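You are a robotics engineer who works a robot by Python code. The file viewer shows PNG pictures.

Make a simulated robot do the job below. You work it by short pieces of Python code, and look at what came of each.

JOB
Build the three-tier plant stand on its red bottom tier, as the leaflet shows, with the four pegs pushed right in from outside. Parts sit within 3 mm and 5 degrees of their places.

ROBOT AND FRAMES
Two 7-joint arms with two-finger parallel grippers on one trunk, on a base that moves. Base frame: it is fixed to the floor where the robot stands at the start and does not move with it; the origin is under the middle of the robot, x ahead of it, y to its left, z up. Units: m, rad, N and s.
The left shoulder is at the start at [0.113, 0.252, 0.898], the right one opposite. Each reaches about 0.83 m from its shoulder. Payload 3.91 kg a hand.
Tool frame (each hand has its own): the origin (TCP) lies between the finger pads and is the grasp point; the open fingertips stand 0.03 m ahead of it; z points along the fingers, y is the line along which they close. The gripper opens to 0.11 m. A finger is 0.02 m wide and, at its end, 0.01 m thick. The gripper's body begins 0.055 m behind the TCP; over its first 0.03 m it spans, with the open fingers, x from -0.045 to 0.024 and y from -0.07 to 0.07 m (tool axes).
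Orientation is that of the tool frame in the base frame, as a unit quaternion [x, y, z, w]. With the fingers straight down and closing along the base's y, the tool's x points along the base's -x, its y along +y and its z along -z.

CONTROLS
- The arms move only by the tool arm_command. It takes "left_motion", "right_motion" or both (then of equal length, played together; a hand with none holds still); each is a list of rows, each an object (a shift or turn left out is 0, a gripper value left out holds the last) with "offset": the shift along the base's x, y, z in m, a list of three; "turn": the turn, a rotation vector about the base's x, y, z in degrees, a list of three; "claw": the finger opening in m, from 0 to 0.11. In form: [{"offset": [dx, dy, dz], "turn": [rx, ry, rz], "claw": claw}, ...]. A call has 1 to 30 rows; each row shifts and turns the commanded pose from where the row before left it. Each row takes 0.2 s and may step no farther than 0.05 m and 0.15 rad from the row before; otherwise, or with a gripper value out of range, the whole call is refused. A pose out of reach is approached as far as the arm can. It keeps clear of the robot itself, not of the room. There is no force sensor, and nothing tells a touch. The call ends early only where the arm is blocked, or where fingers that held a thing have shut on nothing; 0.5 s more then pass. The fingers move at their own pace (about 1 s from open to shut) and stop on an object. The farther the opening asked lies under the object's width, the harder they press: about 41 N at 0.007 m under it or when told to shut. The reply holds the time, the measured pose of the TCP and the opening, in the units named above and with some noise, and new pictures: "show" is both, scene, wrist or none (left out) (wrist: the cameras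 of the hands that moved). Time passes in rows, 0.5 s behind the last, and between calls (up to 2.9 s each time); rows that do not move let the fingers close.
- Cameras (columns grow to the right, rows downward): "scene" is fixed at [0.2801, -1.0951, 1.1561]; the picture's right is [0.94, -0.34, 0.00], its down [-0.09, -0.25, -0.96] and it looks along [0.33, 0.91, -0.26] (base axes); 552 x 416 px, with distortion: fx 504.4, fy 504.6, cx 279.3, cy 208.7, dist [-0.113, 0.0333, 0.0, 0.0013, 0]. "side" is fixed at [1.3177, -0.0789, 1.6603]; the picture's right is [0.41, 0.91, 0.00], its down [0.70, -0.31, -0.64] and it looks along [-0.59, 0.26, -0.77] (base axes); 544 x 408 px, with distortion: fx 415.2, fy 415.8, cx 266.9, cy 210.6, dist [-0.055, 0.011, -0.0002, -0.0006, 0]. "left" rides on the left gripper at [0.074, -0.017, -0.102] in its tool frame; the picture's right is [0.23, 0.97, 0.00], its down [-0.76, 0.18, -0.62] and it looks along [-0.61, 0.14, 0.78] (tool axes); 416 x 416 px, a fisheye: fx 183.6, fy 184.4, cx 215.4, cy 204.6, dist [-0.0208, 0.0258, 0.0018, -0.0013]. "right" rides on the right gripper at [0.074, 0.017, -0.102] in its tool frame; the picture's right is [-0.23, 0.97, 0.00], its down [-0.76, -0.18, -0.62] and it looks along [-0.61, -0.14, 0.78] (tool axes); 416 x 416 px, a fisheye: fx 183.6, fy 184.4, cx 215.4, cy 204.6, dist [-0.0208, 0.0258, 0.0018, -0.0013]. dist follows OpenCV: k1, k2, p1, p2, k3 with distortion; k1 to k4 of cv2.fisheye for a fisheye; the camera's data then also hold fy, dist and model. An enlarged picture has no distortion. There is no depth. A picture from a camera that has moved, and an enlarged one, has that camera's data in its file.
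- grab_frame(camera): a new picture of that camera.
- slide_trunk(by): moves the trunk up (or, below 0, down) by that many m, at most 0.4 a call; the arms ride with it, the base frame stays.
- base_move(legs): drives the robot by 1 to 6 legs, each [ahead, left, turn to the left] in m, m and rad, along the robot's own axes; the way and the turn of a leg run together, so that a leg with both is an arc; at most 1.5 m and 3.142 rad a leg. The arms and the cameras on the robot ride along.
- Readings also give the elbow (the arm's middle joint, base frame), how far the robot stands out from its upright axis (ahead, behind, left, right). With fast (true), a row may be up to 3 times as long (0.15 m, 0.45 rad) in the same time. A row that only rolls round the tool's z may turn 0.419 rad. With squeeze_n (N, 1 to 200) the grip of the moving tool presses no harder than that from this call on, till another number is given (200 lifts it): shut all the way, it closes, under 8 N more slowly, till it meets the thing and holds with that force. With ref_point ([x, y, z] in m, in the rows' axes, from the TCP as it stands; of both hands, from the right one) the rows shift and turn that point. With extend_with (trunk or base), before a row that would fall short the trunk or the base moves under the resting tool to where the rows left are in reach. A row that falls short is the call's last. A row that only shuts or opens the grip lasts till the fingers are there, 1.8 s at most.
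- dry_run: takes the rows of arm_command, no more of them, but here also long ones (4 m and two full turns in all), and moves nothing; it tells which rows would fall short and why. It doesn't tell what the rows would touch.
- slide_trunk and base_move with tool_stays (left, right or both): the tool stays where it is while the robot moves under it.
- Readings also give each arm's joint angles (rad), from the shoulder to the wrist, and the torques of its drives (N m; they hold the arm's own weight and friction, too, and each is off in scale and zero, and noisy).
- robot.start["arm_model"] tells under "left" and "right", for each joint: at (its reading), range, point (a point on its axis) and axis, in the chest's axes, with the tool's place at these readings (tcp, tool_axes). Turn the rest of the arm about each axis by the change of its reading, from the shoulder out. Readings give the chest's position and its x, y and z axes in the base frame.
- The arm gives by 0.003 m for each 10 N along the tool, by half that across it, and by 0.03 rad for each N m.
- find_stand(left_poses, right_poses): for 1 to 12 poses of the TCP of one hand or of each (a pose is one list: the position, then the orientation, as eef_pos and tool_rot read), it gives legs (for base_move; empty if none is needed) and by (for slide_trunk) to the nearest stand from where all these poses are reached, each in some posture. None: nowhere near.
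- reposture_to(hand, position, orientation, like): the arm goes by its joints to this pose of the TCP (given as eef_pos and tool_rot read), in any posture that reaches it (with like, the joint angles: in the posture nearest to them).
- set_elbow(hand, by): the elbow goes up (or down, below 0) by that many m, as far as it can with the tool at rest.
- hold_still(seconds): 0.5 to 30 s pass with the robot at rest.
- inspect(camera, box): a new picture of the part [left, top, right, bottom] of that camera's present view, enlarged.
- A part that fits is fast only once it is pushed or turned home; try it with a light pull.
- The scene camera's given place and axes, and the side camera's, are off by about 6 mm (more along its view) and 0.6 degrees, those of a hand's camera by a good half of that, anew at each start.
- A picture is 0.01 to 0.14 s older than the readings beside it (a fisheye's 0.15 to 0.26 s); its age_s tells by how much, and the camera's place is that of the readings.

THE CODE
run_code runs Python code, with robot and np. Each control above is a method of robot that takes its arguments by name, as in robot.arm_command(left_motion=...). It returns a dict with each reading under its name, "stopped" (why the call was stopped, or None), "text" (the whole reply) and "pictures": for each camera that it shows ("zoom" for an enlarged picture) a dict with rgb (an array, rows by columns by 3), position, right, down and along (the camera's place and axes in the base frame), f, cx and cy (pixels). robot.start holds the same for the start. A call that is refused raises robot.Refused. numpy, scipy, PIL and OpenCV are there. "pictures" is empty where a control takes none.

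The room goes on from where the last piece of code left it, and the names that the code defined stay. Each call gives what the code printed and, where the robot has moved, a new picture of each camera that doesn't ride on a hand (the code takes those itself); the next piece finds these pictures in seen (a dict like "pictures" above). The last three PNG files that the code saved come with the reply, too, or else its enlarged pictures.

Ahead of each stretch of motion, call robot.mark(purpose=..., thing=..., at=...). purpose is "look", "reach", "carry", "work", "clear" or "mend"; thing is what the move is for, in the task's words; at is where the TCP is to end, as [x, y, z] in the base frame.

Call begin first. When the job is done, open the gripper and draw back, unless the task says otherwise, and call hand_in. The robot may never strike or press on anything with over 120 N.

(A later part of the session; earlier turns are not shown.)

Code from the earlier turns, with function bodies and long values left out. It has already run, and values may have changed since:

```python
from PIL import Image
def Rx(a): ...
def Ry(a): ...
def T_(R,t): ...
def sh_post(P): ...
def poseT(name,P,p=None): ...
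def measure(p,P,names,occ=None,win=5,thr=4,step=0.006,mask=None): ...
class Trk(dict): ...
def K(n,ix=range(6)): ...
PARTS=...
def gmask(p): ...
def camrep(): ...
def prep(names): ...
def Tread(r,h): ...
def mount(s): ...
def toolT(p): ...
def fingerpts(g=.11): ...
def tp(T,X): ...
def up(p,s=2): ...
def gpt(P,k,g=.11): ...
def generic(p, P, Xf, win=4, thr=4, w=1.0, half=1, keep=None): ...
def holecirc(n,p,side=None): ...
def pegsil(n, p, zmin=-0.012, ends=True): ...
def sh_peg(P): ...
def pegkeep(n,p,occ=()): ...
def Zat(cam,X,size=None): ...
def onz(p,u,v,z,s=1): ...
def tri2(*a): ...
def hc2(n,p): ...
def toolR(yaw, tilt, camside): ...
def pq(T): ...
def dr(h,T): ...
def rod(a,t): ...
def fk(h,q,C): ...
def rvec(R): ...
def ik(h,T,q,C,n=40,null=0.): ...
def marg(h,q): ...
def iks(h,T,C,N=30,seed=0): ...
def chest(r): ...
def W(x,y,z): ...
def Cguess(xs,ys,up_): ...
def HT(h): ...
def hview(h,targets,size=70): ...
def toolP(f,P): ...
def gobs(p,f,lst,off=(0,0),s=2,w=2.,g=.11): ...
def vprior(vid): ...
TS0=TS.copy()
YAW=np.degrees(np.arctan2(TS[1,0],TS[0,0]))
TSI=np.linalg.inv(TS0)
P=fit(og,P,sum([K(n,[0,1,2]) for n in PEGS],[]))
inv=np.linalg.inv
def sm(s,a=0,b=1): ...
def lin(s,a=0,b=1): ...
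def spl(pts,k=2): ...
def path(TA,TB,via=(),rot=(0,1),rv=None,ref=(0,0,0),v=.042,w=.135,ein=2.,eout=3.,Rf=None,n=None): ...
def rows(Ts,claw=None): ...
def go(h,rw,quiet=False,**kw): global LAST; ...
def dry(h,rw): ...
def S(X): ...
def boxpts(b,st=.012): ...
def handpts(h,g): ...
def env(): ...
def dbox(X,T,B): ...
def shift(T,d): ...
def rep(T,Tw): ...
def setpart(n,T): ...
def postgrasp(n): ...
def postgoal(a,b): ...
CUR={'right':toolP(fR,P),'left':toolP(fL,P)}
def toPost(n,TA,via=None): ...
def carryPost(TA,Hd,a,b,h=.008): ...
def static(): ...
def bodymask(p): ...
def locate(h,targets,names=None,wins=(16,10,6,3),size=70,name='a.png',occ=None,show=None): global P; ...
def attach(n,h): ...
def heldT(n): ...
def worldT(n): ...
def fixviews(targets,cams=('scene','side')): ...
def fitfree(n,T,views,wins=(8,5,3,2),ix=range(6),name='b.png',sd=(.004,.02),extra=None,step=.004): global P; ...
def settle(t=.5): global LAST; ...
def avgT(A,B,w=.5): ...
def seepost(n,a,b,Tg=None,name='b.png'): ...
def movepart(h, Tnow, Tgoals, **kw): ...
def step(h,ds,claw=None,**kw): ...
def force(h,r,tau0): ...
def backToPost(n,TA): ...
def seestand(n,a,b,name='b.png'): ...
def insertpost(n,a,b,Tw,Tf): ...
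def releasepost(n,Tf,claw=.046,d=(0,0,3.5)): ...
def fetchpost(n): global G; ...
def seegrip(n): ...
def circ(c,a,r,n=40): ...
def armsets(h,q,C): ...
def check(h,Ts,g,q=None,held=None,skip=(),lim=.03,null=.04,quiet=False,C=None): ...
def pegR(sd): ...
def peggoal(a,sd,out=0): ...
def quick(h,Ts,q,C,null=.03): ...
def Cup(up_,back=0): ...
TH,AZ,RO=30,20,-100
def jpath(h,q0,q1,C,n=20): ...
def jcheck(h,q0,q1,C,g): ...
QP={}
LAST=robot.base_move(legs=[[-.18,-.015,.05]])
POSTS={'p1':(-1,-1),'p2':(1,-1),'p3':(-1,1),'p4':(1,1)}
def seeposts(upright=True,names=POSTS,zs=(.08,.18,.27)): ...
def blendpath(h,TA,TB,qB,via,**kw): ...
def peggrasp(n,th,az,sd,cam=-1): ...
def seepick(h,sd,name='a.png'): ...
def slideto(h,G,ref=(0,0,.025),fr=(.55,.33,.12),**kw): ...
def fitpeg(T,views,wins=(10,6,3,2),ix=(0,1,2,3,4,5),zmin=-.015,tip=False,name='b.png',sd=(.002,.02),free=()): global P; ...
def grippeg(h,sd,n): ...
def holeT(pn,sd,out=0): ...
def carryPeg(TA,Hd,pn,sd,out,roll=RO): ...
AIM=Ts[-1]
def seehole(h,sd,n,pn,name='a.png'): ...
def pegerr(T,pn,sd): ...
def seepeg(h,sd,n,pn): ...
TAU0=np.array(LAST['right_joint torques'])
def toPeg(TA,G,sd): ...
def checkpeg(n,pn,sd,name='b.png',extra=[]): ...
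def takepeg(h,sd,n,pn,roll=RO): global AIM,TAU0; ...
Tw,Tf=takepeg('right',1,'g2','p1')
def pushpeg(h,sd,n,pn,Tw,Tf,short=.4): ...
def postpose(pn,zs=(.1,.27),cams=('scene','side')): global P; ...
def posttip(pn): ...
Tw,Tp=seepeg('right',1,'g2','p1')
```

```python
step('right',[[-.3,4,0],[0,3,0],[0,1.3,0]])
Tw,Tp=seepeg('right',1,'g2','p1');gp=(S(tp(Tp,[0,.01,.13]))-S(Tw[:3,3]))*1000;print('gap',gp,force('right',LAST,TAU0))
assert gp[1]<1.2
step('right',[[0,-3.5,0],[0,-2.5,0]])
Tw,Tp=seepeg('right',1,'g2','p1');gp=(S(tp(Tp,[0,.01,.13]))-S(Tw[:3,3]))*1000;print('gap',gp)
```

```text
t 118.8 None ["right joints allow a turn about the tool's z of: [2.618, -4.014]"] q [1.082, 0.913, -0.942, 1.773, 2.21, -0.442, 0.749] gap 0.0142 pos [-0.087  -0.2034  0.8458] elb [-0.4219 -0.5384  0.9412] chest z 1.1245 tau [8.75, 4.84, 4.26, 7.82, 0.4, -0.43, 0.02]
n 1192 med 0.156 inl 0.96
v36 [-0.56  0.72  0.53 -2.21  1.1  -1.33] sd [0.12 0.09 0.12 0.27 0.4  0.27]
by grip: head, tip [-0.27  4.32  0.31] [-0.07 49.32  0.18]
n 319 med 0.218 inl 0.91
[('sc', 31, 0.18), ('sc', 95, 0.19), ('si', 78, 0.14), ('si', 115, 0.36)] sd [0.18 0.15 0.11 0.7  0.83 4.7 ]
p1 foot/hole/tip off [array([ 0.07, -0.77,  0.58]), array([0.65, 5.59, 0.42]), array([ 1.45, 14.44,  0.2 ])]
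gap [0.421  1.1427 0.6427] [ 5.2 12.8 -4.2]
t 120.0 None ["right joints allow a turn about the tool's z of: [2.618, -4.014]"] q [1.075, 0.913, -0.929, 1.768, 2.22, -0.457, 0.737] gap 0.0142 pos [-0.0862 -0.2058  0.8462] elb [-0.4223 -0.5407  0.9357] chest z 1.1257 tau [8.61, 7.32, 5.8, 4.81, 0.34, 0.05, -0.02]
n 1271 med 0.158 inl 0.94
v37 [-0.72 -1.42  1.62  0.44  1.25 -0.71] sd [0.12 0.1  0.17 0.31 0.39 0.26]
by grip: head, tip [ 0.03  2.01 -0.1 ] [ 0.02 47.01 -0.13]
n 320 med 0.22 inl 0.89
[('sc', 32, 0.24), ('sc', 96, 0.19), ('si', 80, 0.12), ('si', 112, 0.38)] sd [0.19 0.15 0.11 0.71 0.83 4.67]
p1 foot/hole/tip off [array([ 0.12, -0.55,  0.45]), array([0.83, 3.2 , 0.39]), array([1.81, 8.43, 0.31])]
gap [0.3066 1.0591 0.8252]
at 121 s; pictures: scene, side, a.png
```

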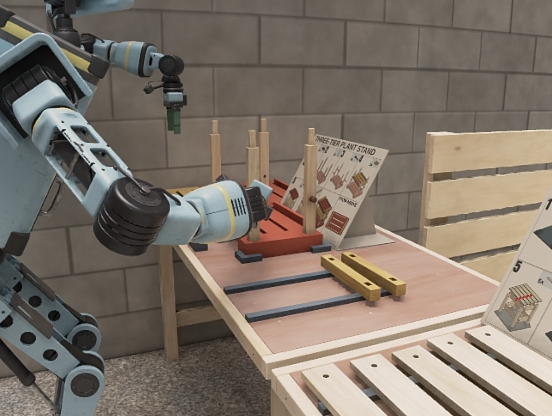

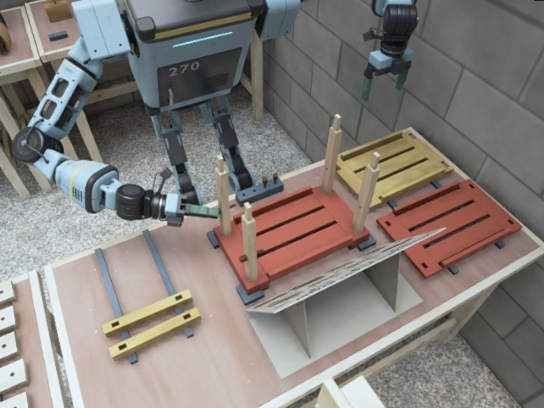

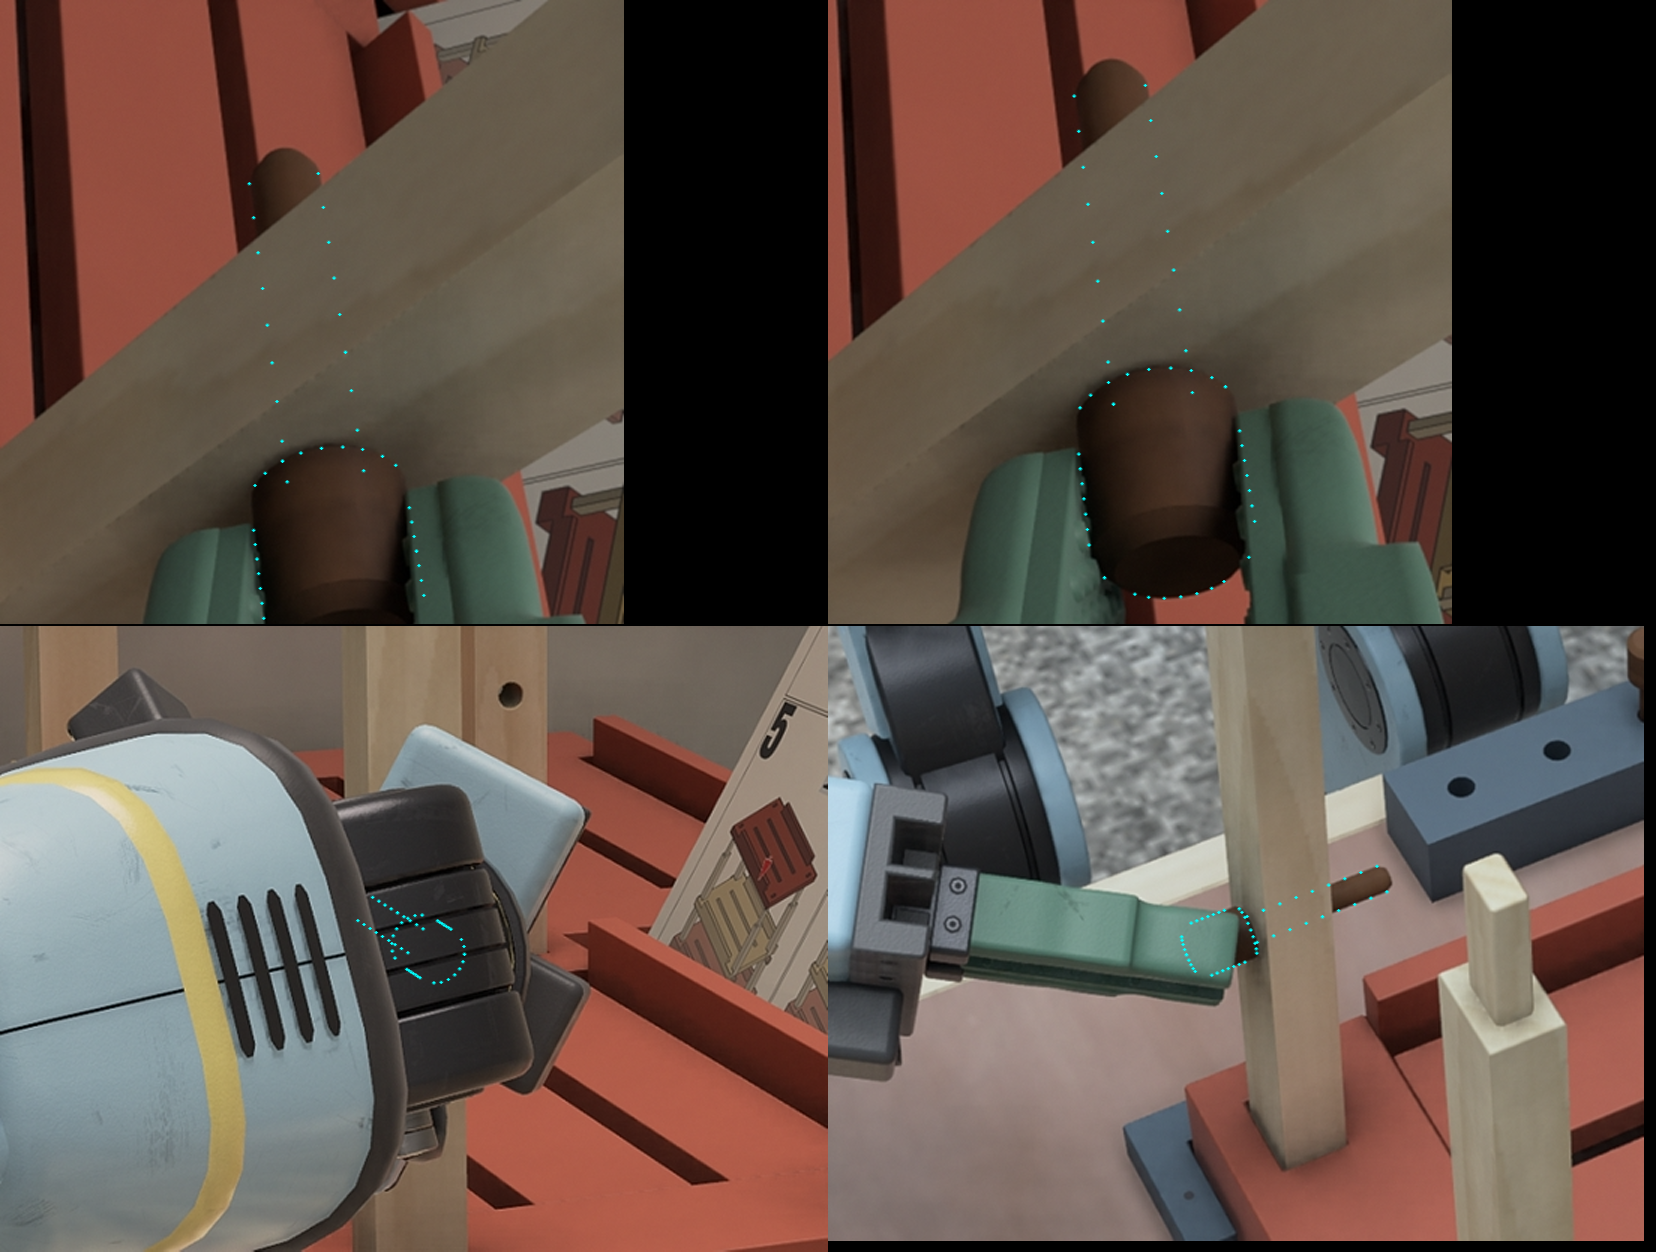

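```python
step('right',[[-.3,-2,0],[0,-1.1,0]])
robot.mark(purpose='clear',thing='peg',at=shift(CUR['right'],[-.06,-.1,0])[:3,3].tolist())
go('right',[dict(claw=.044)])
setpart('g2',holeT('p1',1))
Ts=path(CUR['right'],shift(CUR['right'],[-.06,-.1,0]),v=.035,ein=3,eout=2);check('right',Ts,.044,null=0)
go('right',rows(Ts));CUR['right']=Ts[-1];settle()
checkpeg('g2','p1',1)
# plan the left hand's way to the pegs
CUR['left']=avgT(Tread(LAST,'left'),HT('left')[0])
G=shift(peggrasp('g4',TH,AZ,-1),[0,0,.0005]);pre=G@T_(np.eye(3),[0,0,-.025]);qB=ik('left',pre,QP['left'],chest(LAST))[0];print(qB)
for via in([W(-.2,.33,.83)],[W(-.18,.38,.82),W(-.21,.2,.81)]):
    Ts=blendpath('left',CUR['left'],pre,qB,via);q=check('left',Ts,.06,null=0,lim=.06);print(dry('left',rows(Ts+[G])))
    Ts=path(CUR['left'],pre,via);q=check('left',Ts,.06,null=0,lim=.06);print(dry('left',rows(Ts+[G])))
```

```text
t 121.2 None ["right joints allow a turn about the tool's z of: [2.618, -4.014]"] q [1.068, 0.92, -0.923, 1.77, 2.222, -0.461, 0.733] gap 0.0142 pos [-0.0881 -0.2088  0.8459] elb [-0.4233 -0.5379  0.9397] chest z 1.1256 tau [10.2, 7.87, 5.97, 5.99, 0.37, 0.06, 0.07]
t 122.0 None ["right joints allow a turn about the tool's z of: [2.618, -4.014]"] q [1.07, 0.918, -0.923, 1.766, 2.224, -0.463, 0.733] gap 0.0443 pos [-0.0868 -0.2099  0.8456] elb [-0.4233 -0.5379  0.9397] chest z 1.1257 tau [10.11, 7.47, 6.92, 6.24, 0.58, 0.16, 0.05]
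5 rows; margin 0.34 (5, 5) err 0.0 q [ 0.71  1.15 -0.61  1.83  2.52 -0.62  0.42] elbow [-0.5  -0.59  0.97] {'fing-p1': (4, 0), 'fing-g2': (10, 1)}
t 123.6 None ["right joints allow a turn about the tool's z of: [2.793, -3.84]"] q [0.719, 1.159, -0.62, 1.84, 2.538, -0.614, 0.419] gap 0.0443 pos [-0.146  -0.3106  0.847 ] elb [-0.5033 -0.5854  0.9788] chest z 1.1256 tau [7.57, 12.37, 6.14, 4.66, 0.69, -0.17, 0.05]
n 316 med 0.217 inl 0.9
[('sc', 25, 0.28), ('sc', 98, 0.14), ('si', 77, 0.11), ('si', 116, 0.33)] sd [0.26 0.16 0.11 0.73 1.08 4.55]
p1 ('dp mm', array([ 0.01, -0.43,  0.18]), 'dr deg', array([ 0.  ,  0.08, -0.18])) tip [ 0.44 -0.45  0.18]
n 313 med 0.25 inl 0.91
[('sc', 24, 0.27), ('sc', 98, 0.2), ('si', 75, 0.13), ('si', 116, 0.34)] sd [0.07 0.06 0.11 4.59]
  upright ('dp mm', array([ 0.32, -0.47,  0.19]), 'dr deg', array([ 0.  ,  0.  , -0.19]))
n 44 med 0.11 inl 0.93
[('sc', 4, 1.16), ('si', 40, 0.1)] sd [ 0.42  0.21  0.5  15.01 19.98 12.69]
g2 head, tip [ 0.58 -0.71  0.16] [ 0.35 44.28 -0.2 ]
[ 1.1971  0.8362 -1.0779  2.2009  1.0153 -1.1917 -0.0202]
14 rows; margin 0.11 (14, 2) err 0.0 q [-0.83  2.46  0.75  2.2   0.92 -0.45  0.63] elbow [-0.27  0.4   1.16] {'body-p3': (56, 11), 'fing-base': (51, 14), 'fing-g4': (24, 14), 'fing-holder': (44, 14), 'fing-g3': (31, 14)}
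every row is in reach
14 rows; margin 0.15 (14, 2) err 0.0 q [-0.88  2.42  0.81  2.2   0.96 -0.5   0.56] elbow [-0.27  0.41  1.15] {'fing-base': (51, 14), 'body-p3': (56, 11), 'fing-holder': (44, 14), 'fing-g4': (24, 14), 'fing-g3': (31, 14)}
every row is in reach
16 rows; margin 0.11 (16, 2) err 0.0 q [-0.83  2.46  0.74  2.2   0.92 -0.45  0.63] elbow [-0.27  0.4   1.16] {'fing-yel': (33, 7), 'fing-g4': (24, 16), 'fing-base': (51, 16), 'fing-holder': (44, 16), 'body-p3': (59, 13), 'fing-g3': (31, 16)}
every row is in reach
15 rows; margin 0.15 (15, 2) err 0.0 q [-0.88  2.42  0.81  2.2   0.96 -0.5   0.56] elbow [-0.27  0.41  1.15] {'fing-yel': (37, 8), 'fing-base': (51, 15), 'fing-holder': (44, 15), 'fing-g4': (24, 15), 'fing-g3': (31, 15)}
every row is in reach
at 124 s; pictures: scene, side, b.png
```

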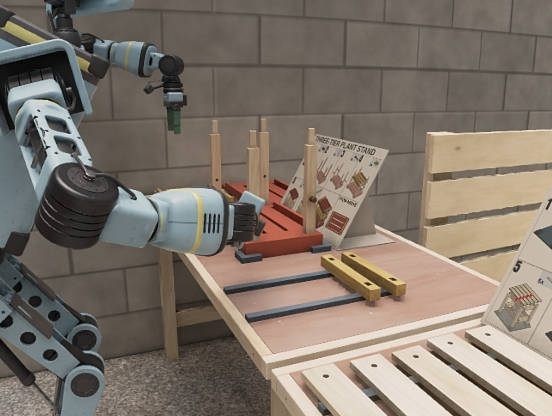

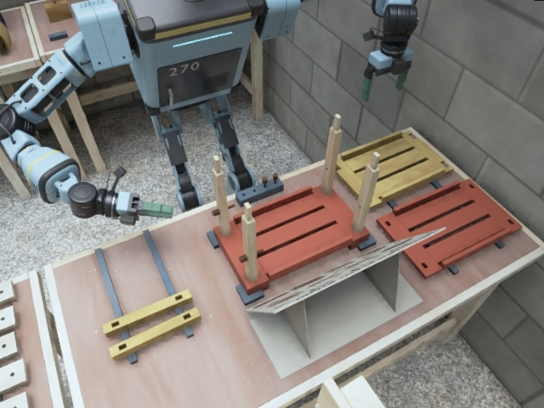

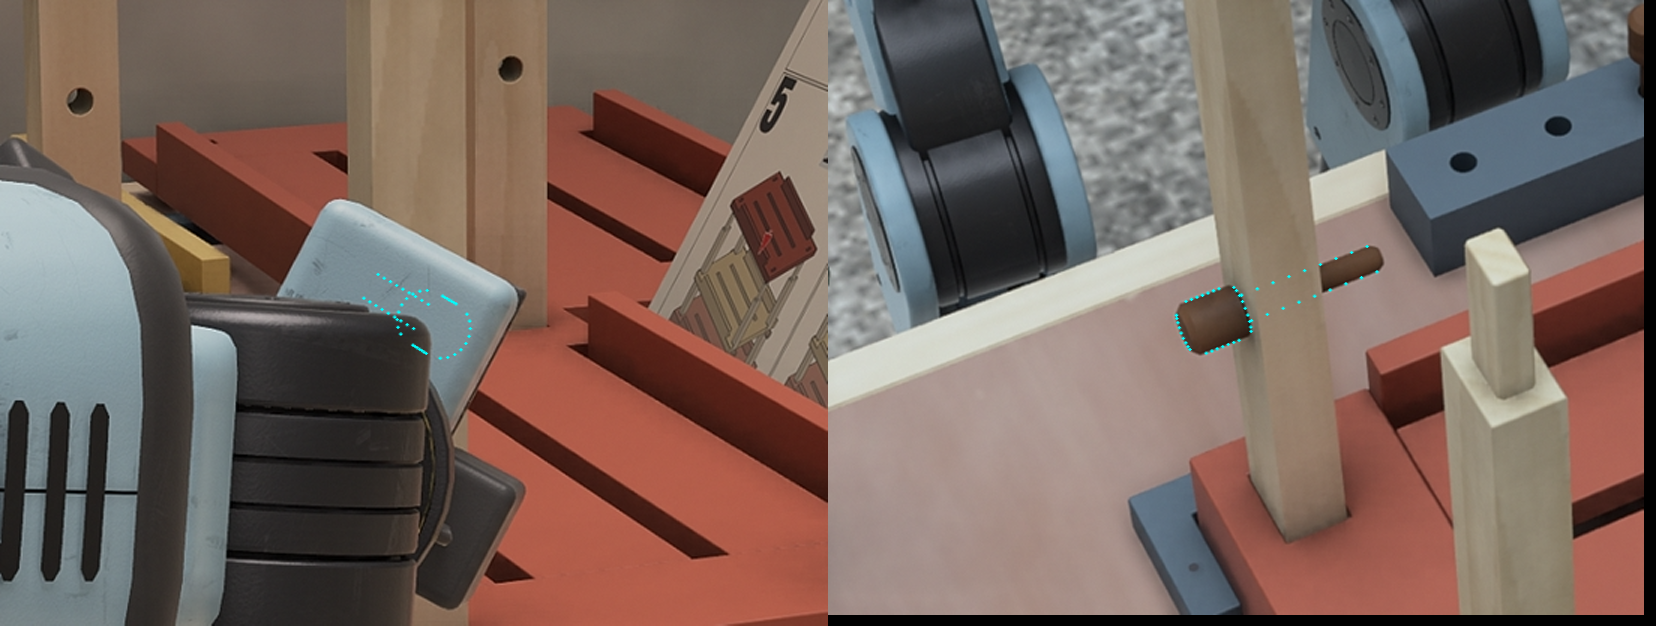

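```python
Cb=chest(LAST);q0=np.array(LAST['left_joint angles'])
for back in(.03,.05):
  pre=G@T_(np.eye(3),[0,0,-back])
  for like in([1.2,.84,-1.08,2.2,1.0,-1.2,0],[.9,.7,-.8,2.2,.9,-1.35,-.2]):
    qB=ik('left',pre,like,Cb)[0];print(back,qB);jcheck('left',q0,qB,Cb,.11)
    Hd=inv(G)@poseT('g4',P);T2=carryPeg(G,Hd,'p4',-1,.053);T2.append(shift(T2[-1],[0,-.053,0]));q=check('left',T2,.016,qB,held=('g4',Hd),null=0,lim=.06)
```

```text
0.03 [ 1.2038  0.8466 -1.0748  2.2121  1.026  -1.1949 -0.0171]
joint path {'upper-wall': (48, 10), 'fore-wall': (62, 10), 'hand-yel': (19, 20), 'hand-table': (52, 22), 'hand-base': (23, 27), 'hand-p3': (37, 26), 'hand-holder': (55, 27), 'hand-g4': (40, 27), 'hand-g3': (51, 29)} [array([-0.16,  0.38,  1.  ]), array([-0.19,  0.43,  0.94]), array([-0.21,  0.41,  0.87]), array([-0.2 ,  0.33,  0.81]), array([-0.19,  0.21,  0.79]), array([-0.2 ,  0.08,  0.81])]
26 rows; margin 0.23 (18, 5) err 0.0002 q [ 1.36  0.65 -0.85  0.94  2.35 -0.94  0.48] elbow [-0.31  0.39  0.95] {'fing-holder': (22, 0), 'fing-g3': (10, 0), 'fing-table': (52, 0), 'held-holder': (-12, 2), 'held-g3': (25, 0), 'held-table': (5, 0), 'body-p3': (44, 7), 'held-p3': (40, 19), 'body-yel': (55, 23), 'held-p4': (-5, 26), 'fing-p4': (2, 26)}
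0.03 [ 0.9471  0.7048 -0.7574  2.2119  0.9597 -1.4024 -0.1572]
joint path {'upper-wall': (48, 10), 'fore-wall': (62, 10), 'hand-yel': (6, 20), 'hand-table': (44, 23), 'hand-base': (26, 27), 'hand-p3': (41, 27), 'hand-holder': (55, 27), 'hand-g4': (44, 27), 'hand-g3': (51, 29)} [array([-0.16,  0.38,  1.  ]), array([-0.2 ,  0.43,  0.94]), array([-0.22,  0.41,  0.86]), array([-0.22,  0.33,  0.81]), array([-0.2 ,  0.21,  0.78]), array([-0.2 ,  0.08,  0.81])]
26 rows; margin 0.3 (4, 4) err 0.0002 q [ 1.23  0.5  -0.38  0.94  1.9  -1.12  0.6 ] elbow [-0.32  0.36  0.91] {'fing-holder': (22, 0), 'fing-g3': (10, 0), 'fing-table': (52, 0), 'held-holder': (-12, 2), 'held-g3': (25, 0), 'held-table': (5, 0), 'body-p3': (44, 7), 'held-p3': (40, 19), 'body-yel': (55, 23), 'held-p4': (-5, 26), 'fing-p4': (2, 26)}
0.05 [ 1.2223  0.8841 -1.0497  2.2533  1.0707 -1.2135 -0.011 ]
joint path {'upper-wall': (48, 11), 'fore-wall': (63, 10), 'hand-yel': (31, 20), 'hand-table': (69, 22), 'hand-base': (38, 27), 'hand-p3': (40, 26), 'hand-g4': (54, 27), 'hand-g3': (65, 29)} [array([-0.16,  0.38,  1.  ]), array([-0.19,  0.42,  0.95]), array([-0.21,  0.4 ,  0.88]), array([-0.21,  0.32,  0.83]), array([-0.2 ,  0.21,  0.81]), array([-0.21,  0.09,  0.82])]
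26 rows; margin 0.23 (18, 5) err 0.0002 q [ 1.36  0.65 -0.85  0.94  2.35 -0.94  0.48] elbow [-0.31  0.39  0.95] {'fing-holder': (22, 0), 'fing-g3': (10, 0), 'fing-table': (52, 0), 'held-holder': (-12, 2), 'held-g3': (25, 0), 'held-table': (5, 0), 'body-p3': (44, 7), 'held-p3': (40, 19), 'body-yel': (55, 23), 'held-p4': (-5, 26), 'fing-p4': (2, 26)}
0.05 [ 0.9601  0.7361 -0.7264  2.2534  1.0049 -1.4284 -0.1413]
joint path {'upper-wall': (48, 10), 'fore-wall': (63, 10), 'hand-yel': (19, 21), 'hand-table': (60, 22), 'hand-base': (38, 27), 'hand-p3': (44, 27), 'hand-g4': (56, 28), 'hand-g3': (65, 29)} [array([-0.16,  0.38,  1.  ]), array([-0.2 ,  0.42,  0.94]), array([-0.22,  0.4 ,  0.87]), array([-0.22,  0.33,  0.82]), array([-0.21,  0.21,  0.8 ]), array([-0.21,  0.09,  0.82])]
26 rows; margin 0.3 (4, 4) err 0.0002 q [ 1.23  0.5  -0.38  0.94  1.9  -1.12  0.6 ] elbow [-0.32  0.36  0.91] {'fing-holder': (22, 0), 'fing-g3': (10, 0), 'fing-table': (52, 0), 'held-holder': (-12, 2), 'held-g3': (25, 0), 'held-table': (5, 0), 'body-p3': (44, 7), 'held-p3': (40, 19), 'body-yel': (55, 23), 'held-p4': (-5, 26), 'fing-p4': (2, 26)}
at 124 s; pictures: none, as the robot has not moved
```

```python
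pre=G@T_(np.eye(3),[0,0,-.025])
for like in([1.2,.84,-1.08,2.2,1.0,-1.2,0],[.9,.7,-.8,2.2,.9,-1.35,-.2],[.7,.5,-.5,2.2,.9,-1.6,-.3]):
  qB=ik('left',pre,like,Cb)[0];J_=[T[:3,3] for T in jpath('left',q0,qB,Cb,6)]
  for ex in(1,1.6):
    mid=[S(x) for x in J_[1:-1]];ln=[S(J_[0])+(S(J_[-1])-S(J_[0]))*t for t in(.2,.4,.6,.8)]
    via=[W(l[0]+(m[0]-l[0]),l[1]+ex*(m[1]-l[1]),max(m[2],.82)) for m,l in zip(mid,ln)]
    Ts=blendpath('left',CUR['left'],pre,qB,via);q=check('left',Ts,.04,null=0,lim=.06)
```

```text
16 rows; margin 0.13 (16, 2) err 0.0001 q [-0.85  2.44  0.77  2.2   0.94 -0.47  0.6 ] elbow [-0.27  0.41  1.15] {'upper-wall': (50, 4), 'fing-yel': (40, 9), 'fing-g4': (16, 16), 'body-p3': (53, 13), 'fing-base': (59, 14), 'fing-holder': (44, 16), 'fing-g3': (28, 16)}
18 rows; margin 0.3 (16, 4) err 0.0002 q [ 0.85  0.61 -0.64  2.2   0.91 -1.49 -0.23] elbow [-0.42  0.39  0.86] {'upper-wall': (49, 4), 'fore-wall': (49, 4), 'fing-yel': (40, 10), 'body-p3': (54, 15), 'fing-base': (59, 16), 'fing-holder': (44, 18), 'fing-g4': (16, 18), 'fing-g3': (28, 18)}
16 rows; margin 0.13 (16, 2) err 0.0001 q [-0.86  2.43  0.78  2.2   0.95 -0.48  0.59] elbow [-0.27  0.41  1.15] {'upper-wall': (50, 4), 'fing-yel': (40, 9), 'body-p3': (57, 13), 'fing-holder': (44, 16), 'fing-g4': (16, 16), 'fing-g3': (28, 16), 'fing-base': (60, 16)}
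18 rows; margin 0.29 (15, 4) err 0.0001 q [ 0.85  0.6  -0.63  2.2   0.9  -1.5  -0.24] elbow [-0.42  0.39  0.86] {'upper-wall': (49, 4), 'fore-wall': (50, 4), 'fing-yel': (40, 11), 'body-p3': (58, 15), 'fing-holder': (44, 18), 'fing-g4': (16, 18), 'fing-g3': (28, 18), 'fing-base': (60, 18)}
16 rows; margin 0.13 (16, 2) err 0.0001 q [-0.86  2.43  0.78  2.2   0.95 -0.48  0.59] elbow [-0.27  0.41  1.15] {'upper-wall': (50, 4), 'fing-yel': (41, 9), 'fing-holder': (44, 16), 'fing-g4': (16, 16), 'fing-g3': (28, 16), 'fing-base': (60, 16)}
18 rows; margin 0.28 (15, 4) err 0.0002 q [ 0.84  0.6  -0.62  2.2   0.9  -1.51 -0.25] elbow [-0.42  0.38  0.86] {'upper-wall': (49, 4), 'fore-wall': (50, 4), 'fing-yel': (40, 12), 'fing-holder': (44, 18), 'fing-g4': (16, 18), 'fing-g3': (28, 18), 'fing-base': (60, 18)}
at 124 s; pictures: none, as the robot has not moved
```

```python
qB=ik('left',pre,[1.2,.84,-1.08,2.2,1.0,-1.2,0],Cb)[0];J_=[T[:3,3] for T in jpath('left',q0,qB,Cb,6)]
mid=[S(x) for x in J_[1:-1]];ln=[S(J_[0])+(S(J_[-1])-S(J_[0]))*t for t in(.2,.4,.6,.8)]
hi=T_(toolR(YAW,0,1),W(0,0,1.1));opts={}
for ex in(1,1.2,1.4,1.6):
    via=[W(m[0],l[1]+ex*(m[1]-l[1]),max(m[2],.82)) for m,l in zip(mid,ln)]
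    Ts=blendpath('left',CUR['left'],pre,qB,via);q=check('left',Ts,.04,null=0,lim=.06);opts[ex]=Ts
    print(ex,'max joint step',np.abs(np.diff(check.qs,axis=0)).max(),dry('left',rows(Ts+path(pre,hi)[1:])))
print(np.round(check.qs,2))
Image.new('RGB',(8,8)).save('a.png')
```

```text
16 rows; margin 0.13 (16, 2) err 0.0001 q [-0.85  2.44  0.77  2.2   0.94 -0.47  0.6 ] elbow [-0.27  0.41  1.15] {'upper-wall': (50, 4), 'fing-yel': (40, 9), 'fing-g4': (16, 16), 'body-p3': (53, 13), 'fing-base': (59, 14), 'fing-holder': (44, 16), 'fing-g3': (28, 16)}
1 max joint step 0.17508893458610064 left hand would fall short: row 22, 23, 24, 25, 26, 27 (row 22: joint 2 at its end (1 is at the shoulder); short by 0.028 m and 0.07 rad; another posture of the arm reaches the last pose; with extend_with the robot looks for a place from which the rows are in reach)
16 rows; margin 0.3 (14, 4) err 0.0001 q [ 0.91  0.67 -0.72  2.2   0.94 -1.43 -0.18] elbow [-0.41  0.4   0.88] {'upper-wall': (48, 4), 'fore-wall': (58, 4), 'fing-yel': (40, 9), 'body-p3': (54, 13), 'fing-base': (59, 14), 'fing-holder': (44, 16), 'fing-g4': (16, 16), 'fing-g3': (28, 16)}
1.2 max joint step 0.21376867147788509 every row is in reach
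17 rows; margin 0.3 (15, 4) err 0.0001 q [ 0.88  0.64 -0.68  2.2   0.92 -1.46 -0.21] elbow [-0.41  0.4   0.87] {'upper-wall': (50, 4), 'fore-wall': (54, 4), 'fing-yel': (40, 10), 'body-p3': (54, 14), 'fing-base': (59, 15), 'fing-holder': (44, 17), 'fing-g4': (16, 17), 'fing-g3': (28, 17)}
1.4 max joint step 0.25354432847012887 every row is in reach
18 rows; margin 0.3 (16, 4) err 0.0002 q [ 0.85  0.61 -0.64  2.2   0.91 -1.49 -0.23] elbow [-0.42  0.39  0.86] {'upper-wall': (49, 4), 'fore-wall': (49, 4), 'fing-yel': (40, 10), 'body-p3': (54, 15), 'fing-base': (59, 16), 'fing-holder': (44, 18), 'fing-g4': (16, 18), 'fing-g3': (28, 18)}
1.6 max joint step 0.25399458071386594 every row is in reach
[[ 0.03  2.04  0.41  1.89  1.94 -1.35  0.49]
 [ 0.06  1.98  0.38  1.89  1.9  -1.36  0.46]
 [ 0.13  1.86  0.3   1.88  1.81 -1.39  0.39]
 [ 0.22  1.72  0.23  1.85  1.7  -1.45  0.32]
 [ 0.34  1.46  0.22  1.82  1.52 -1.61  0.21]
 [ 0.29  1.31  0.3   1.81  1.43 -1.63  0.08]
 [ 0.27  1.25  0.27  1.84  1.42 -1.58 -0.  ]
 [ 0.3   1.22  0.21  1.89  1.42 -1.53 -0.06]
 [ 0.34  1.19  0.13  1.94  1.41 -1.49 -0.1 ]
 [ 0.39  1.16  0.06  1.99  1.4  -1.46 -0.14]
 [ 0.45  1.12 -0.03  2.04  1.37 -1.45 -0.17]
 [ 0.52  1.08 -0.11  2.08  1.34 -1.44 -0.2 ]
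 [ 0.59  1.02 -0.19  2.13  1.29 -1.44 -0.21]
 [ 0.66  0.95 -0.28  2.17  1.22 -1.45 -0.21]
 [ 0.72  0.87 -0.37  2.2   1.15 -1.46 -0.22]
 [ 0.77  0.79 -0.46  2.21  1.07 -1.48 -0.22]
 [ 0.81  0.7  -0.55  2.21  0.99 -1.49 -0.22]
 [ 0.84  0.64 -0.61  2.21  0.93 -1.49 -0.23]
 [ 0.85  0.61 -0.64  2.2   0.91 -1.49 -0.23]]
at 124 s; pictures: scene, side, a.png
```

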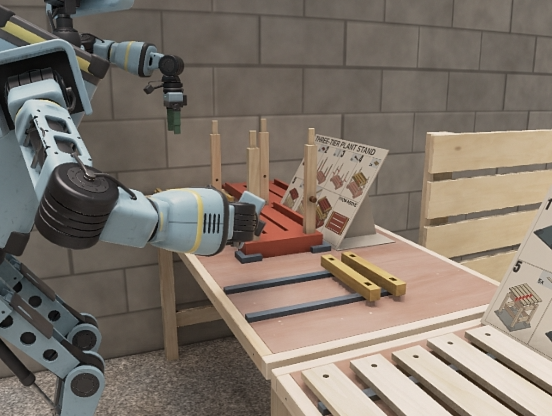

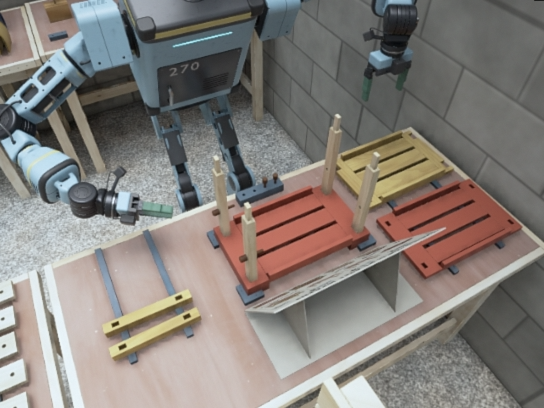

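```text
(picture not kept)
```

```python
Ts=opts[1.4]
robot.mark(purpose='reach',thing='peg',at=G[:3,3].tolist())
go('left',rows(Ts,{0:.03}));settle()
vs,f=seepick('left',-1);print(rep(CUR['left'],pre))
```

```text
t 128.0 None ["left joints allow a turn about the tool's z of: [3.142, -3.84]"] q [0.89, 0.644, -0.691, 2.197, 0.922, -1.456, -0.201] gap 0.0301 pos [-0.2014  0.0741  0.8039] elb [-0.408   0.395   0.8667] chest z 1.1262 tau [9.3, 4.04, 5.83, 5.68, 0.25, 0.61, 0.07]
n 485 med 0.417 inl 0.96
v38 [ 0.38 -0.47 -0.29  1.86 -2.44 -1.07] sd [0.15 0.14 0.14 0.46 0.63 0.52]
('dp mm', array([ 1.26, -0.07, -0.83]), 'dr deg', array([-0.  ,  0.16,  0.28]))
at 128 s; pictures: scene, side, a.png
```

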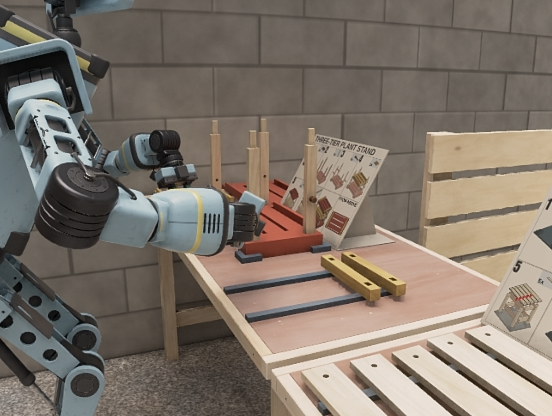

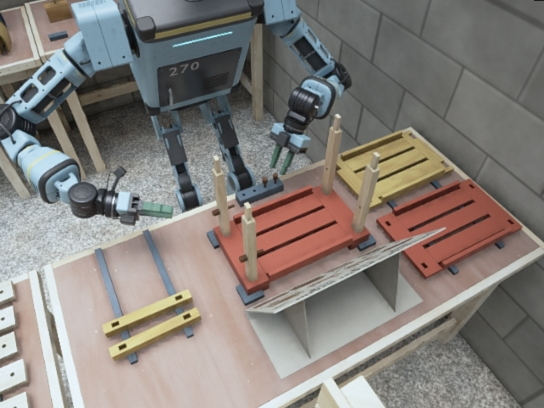

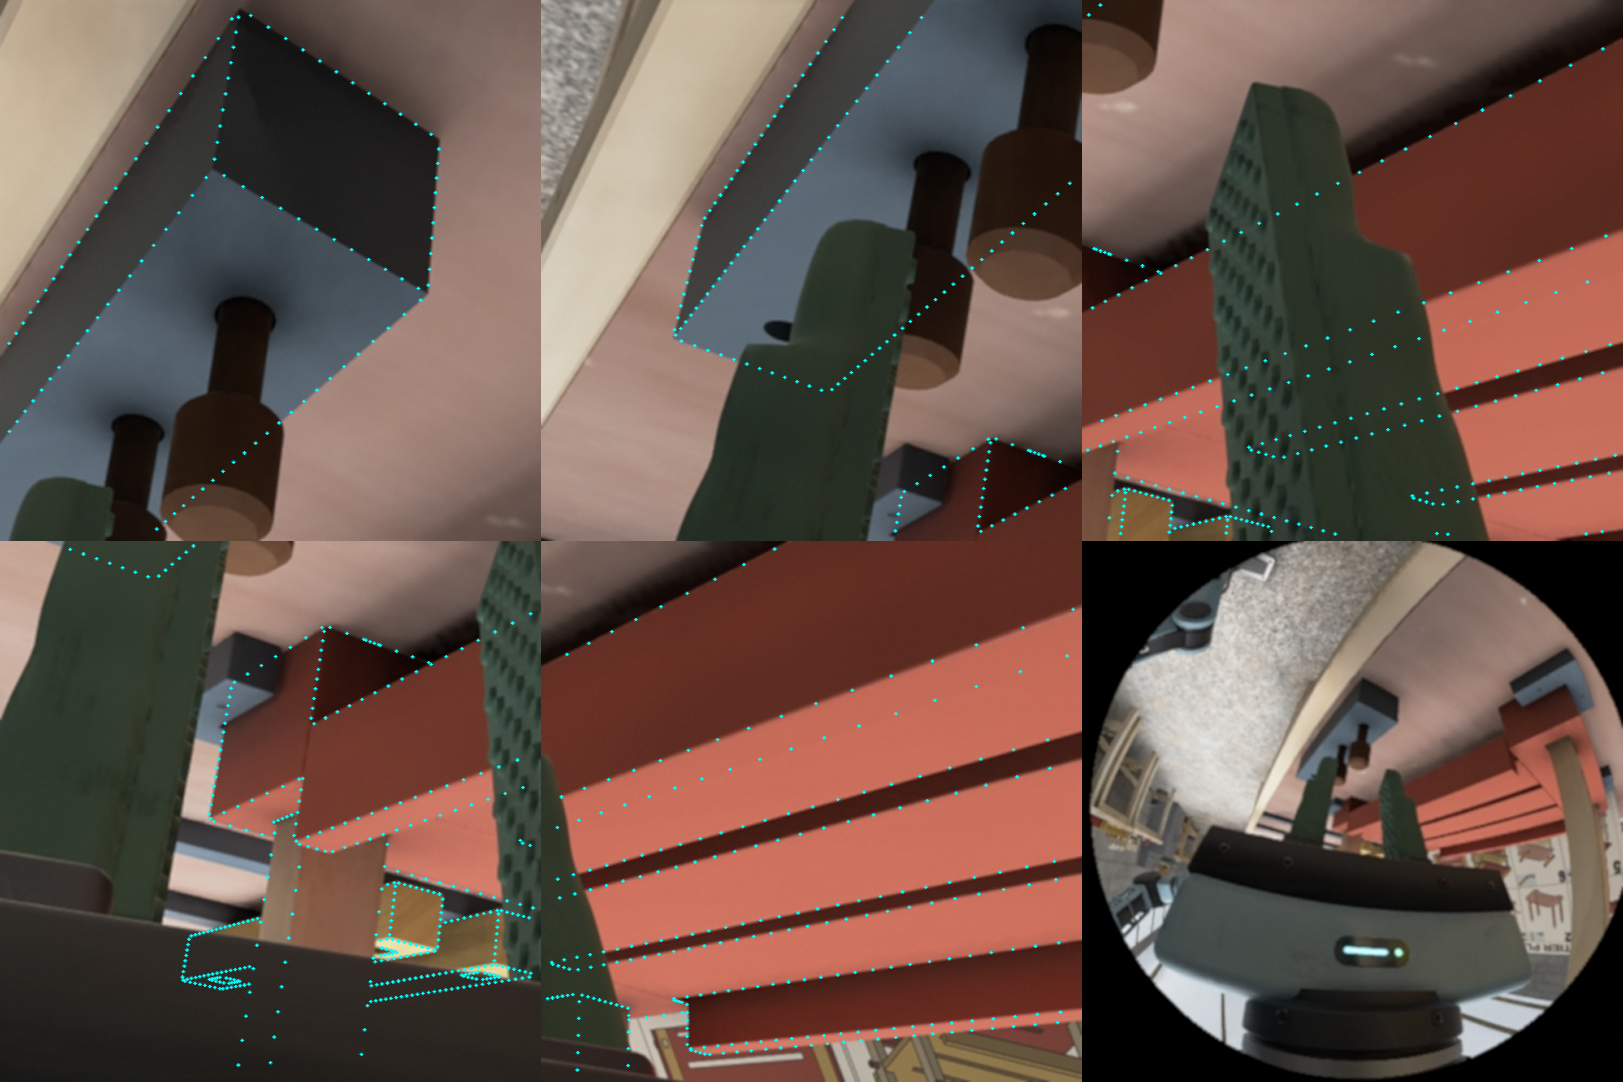

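```python
def grippeg(h,sd,n):
    slideto(h,G);go(h,[dict(claw=0)])
    Tp=poseT(n,P)
    vs,f=locate(h,[Tp[:3,3],W(-.195,-sd*.06,.72),W(-.11,0,.75),W(-.11,sd*.14,.75),W(-.05,-sd*.03,.75),W(-.1,-sd*.12,.75)],name=None);print('hand',rep(CUR[h],G))
    T=fitpeg(Tp,vs[:1]+fixviews([Tp[:3,3]],['side']),sd=(.0008,.01),name='c.png');print('peg',rep(T,Tp));setpart(n,T);Hd=attach(n,h);print(Hd);return Hd
Tw,Tf=takepeg('left',-1,'g4','p4')
```

```text
t 129.5 None ["left joints allow a turn about the tool's z of: [3.142, -3.142]"] q [0.871, 0.611, -0.73, 2.149, 0.869, -1.414, -0.218] gap 0.0301 pos [-0.199   0.0617  0.781 ] elb [-0.4128  0.3851  0.8596] chest z 1.1262 tau [9.63, 3.69, 5.43, 5.69, 0.09, 0.56, 0.04]
t 130.0 None ["left joints allow a turn about the tool's z of: [3.142, -3.142]"] q [0.873, 0.611, -0.728, 2.15, 0.869, -1.415, -0.216] gap 0.0141 pos [-0.199   0.063   0.7827] elb [-0.4095  0.3867  0.8596] chest z 1.1262 tau [9.92, 3.13, 5.31, 5.83, 0.33, 0.53, 0.1]
n 395 med 0.507 inl 0.91
v39 [ 1.26  0.15  0.21  1.   -2.24 -1.34] sd [0.14 0.11 0.1  0.48 0.75 0.43]
hand ('dp mm', array([-1.39, -0.21, -0.73]), 'dr deg', array([0.  , 0.17, 0.26]))
n 33 med 0.286 inl 0.94
[('le', 30, 0.29), ('si', 3, 0.26)] sd [ 0.23  0.35  0.23  9.03  8.   10.  ]
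peg ('dp mm', array([-1.02, -0.56,  0.21]), 'dr deg', array([ 0.21, -0.31,  0.  ]))
[[-0.3568  0.7888 -0.5005  0.0082]
 [ 0.9132  0.4074 -0.0091  0.0003]
 [ 0.1967 -0.4603 -0.8657  0.0328]
 [ 0.      0.      0.      1.    ]]
25 rows; margin 0.3 (4, 4) err 0.0002 q [ 1.26  0.49 -0.22  0.8   1.81 -1.28  0.53] elbow [-0.31  0.36  0.92] {'fing-holder': (21, 0), 'fing-g3': (10, 0), 'held-holder': (-11, 2), 'held-g3': (25, 3), 'held-table': (5, 0), 'body-p3': (45, 7), 'held-p3': (40, 19), 'held-p4': (8, 25)}
every row is in reach
t 135.5 None ["left joints allow a turn about the tool's z of: [3.491, -2.443]"] q [1.255, 0.471, -0.169, 0.815, 1.763, -1.295, 0.543] gap 0.0141 pos [0.0718 0.26   0.8471] elb [-0.3129  0.3563  0.917 ] chest z 1.1258 tau [18.25, 5.72, 4.01, 6.43, 1.05, -0.04, 0.05]
n 1405 med 0.257 inl 0.94
v40 [ 1.38  0.69 -0.12 -1.1  -1.27 -0.79] sd [0.11 0.08 0.11 0.32 0.37 0.22]
('dp mm', array([ 0.68, -0.03,  0.57]), 'dr deg', array([ 0.31, -0.35, -0.08]))
by grip [ 0.66 52.98  0.44] [0.6  7.98 0.2 ]
n 46 med 0.174 inl 0.98
[('le', 25, 0.27), ('si', 21, 0.09)] sd [ 0.21  0.22  0.16  6.99 19.96  8.63]
seen [ 0.81 52.71  0.54] [0.73 7.71 0.19]
at 136 s; pictures: scene, side, c.png, a.png, b.png
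```

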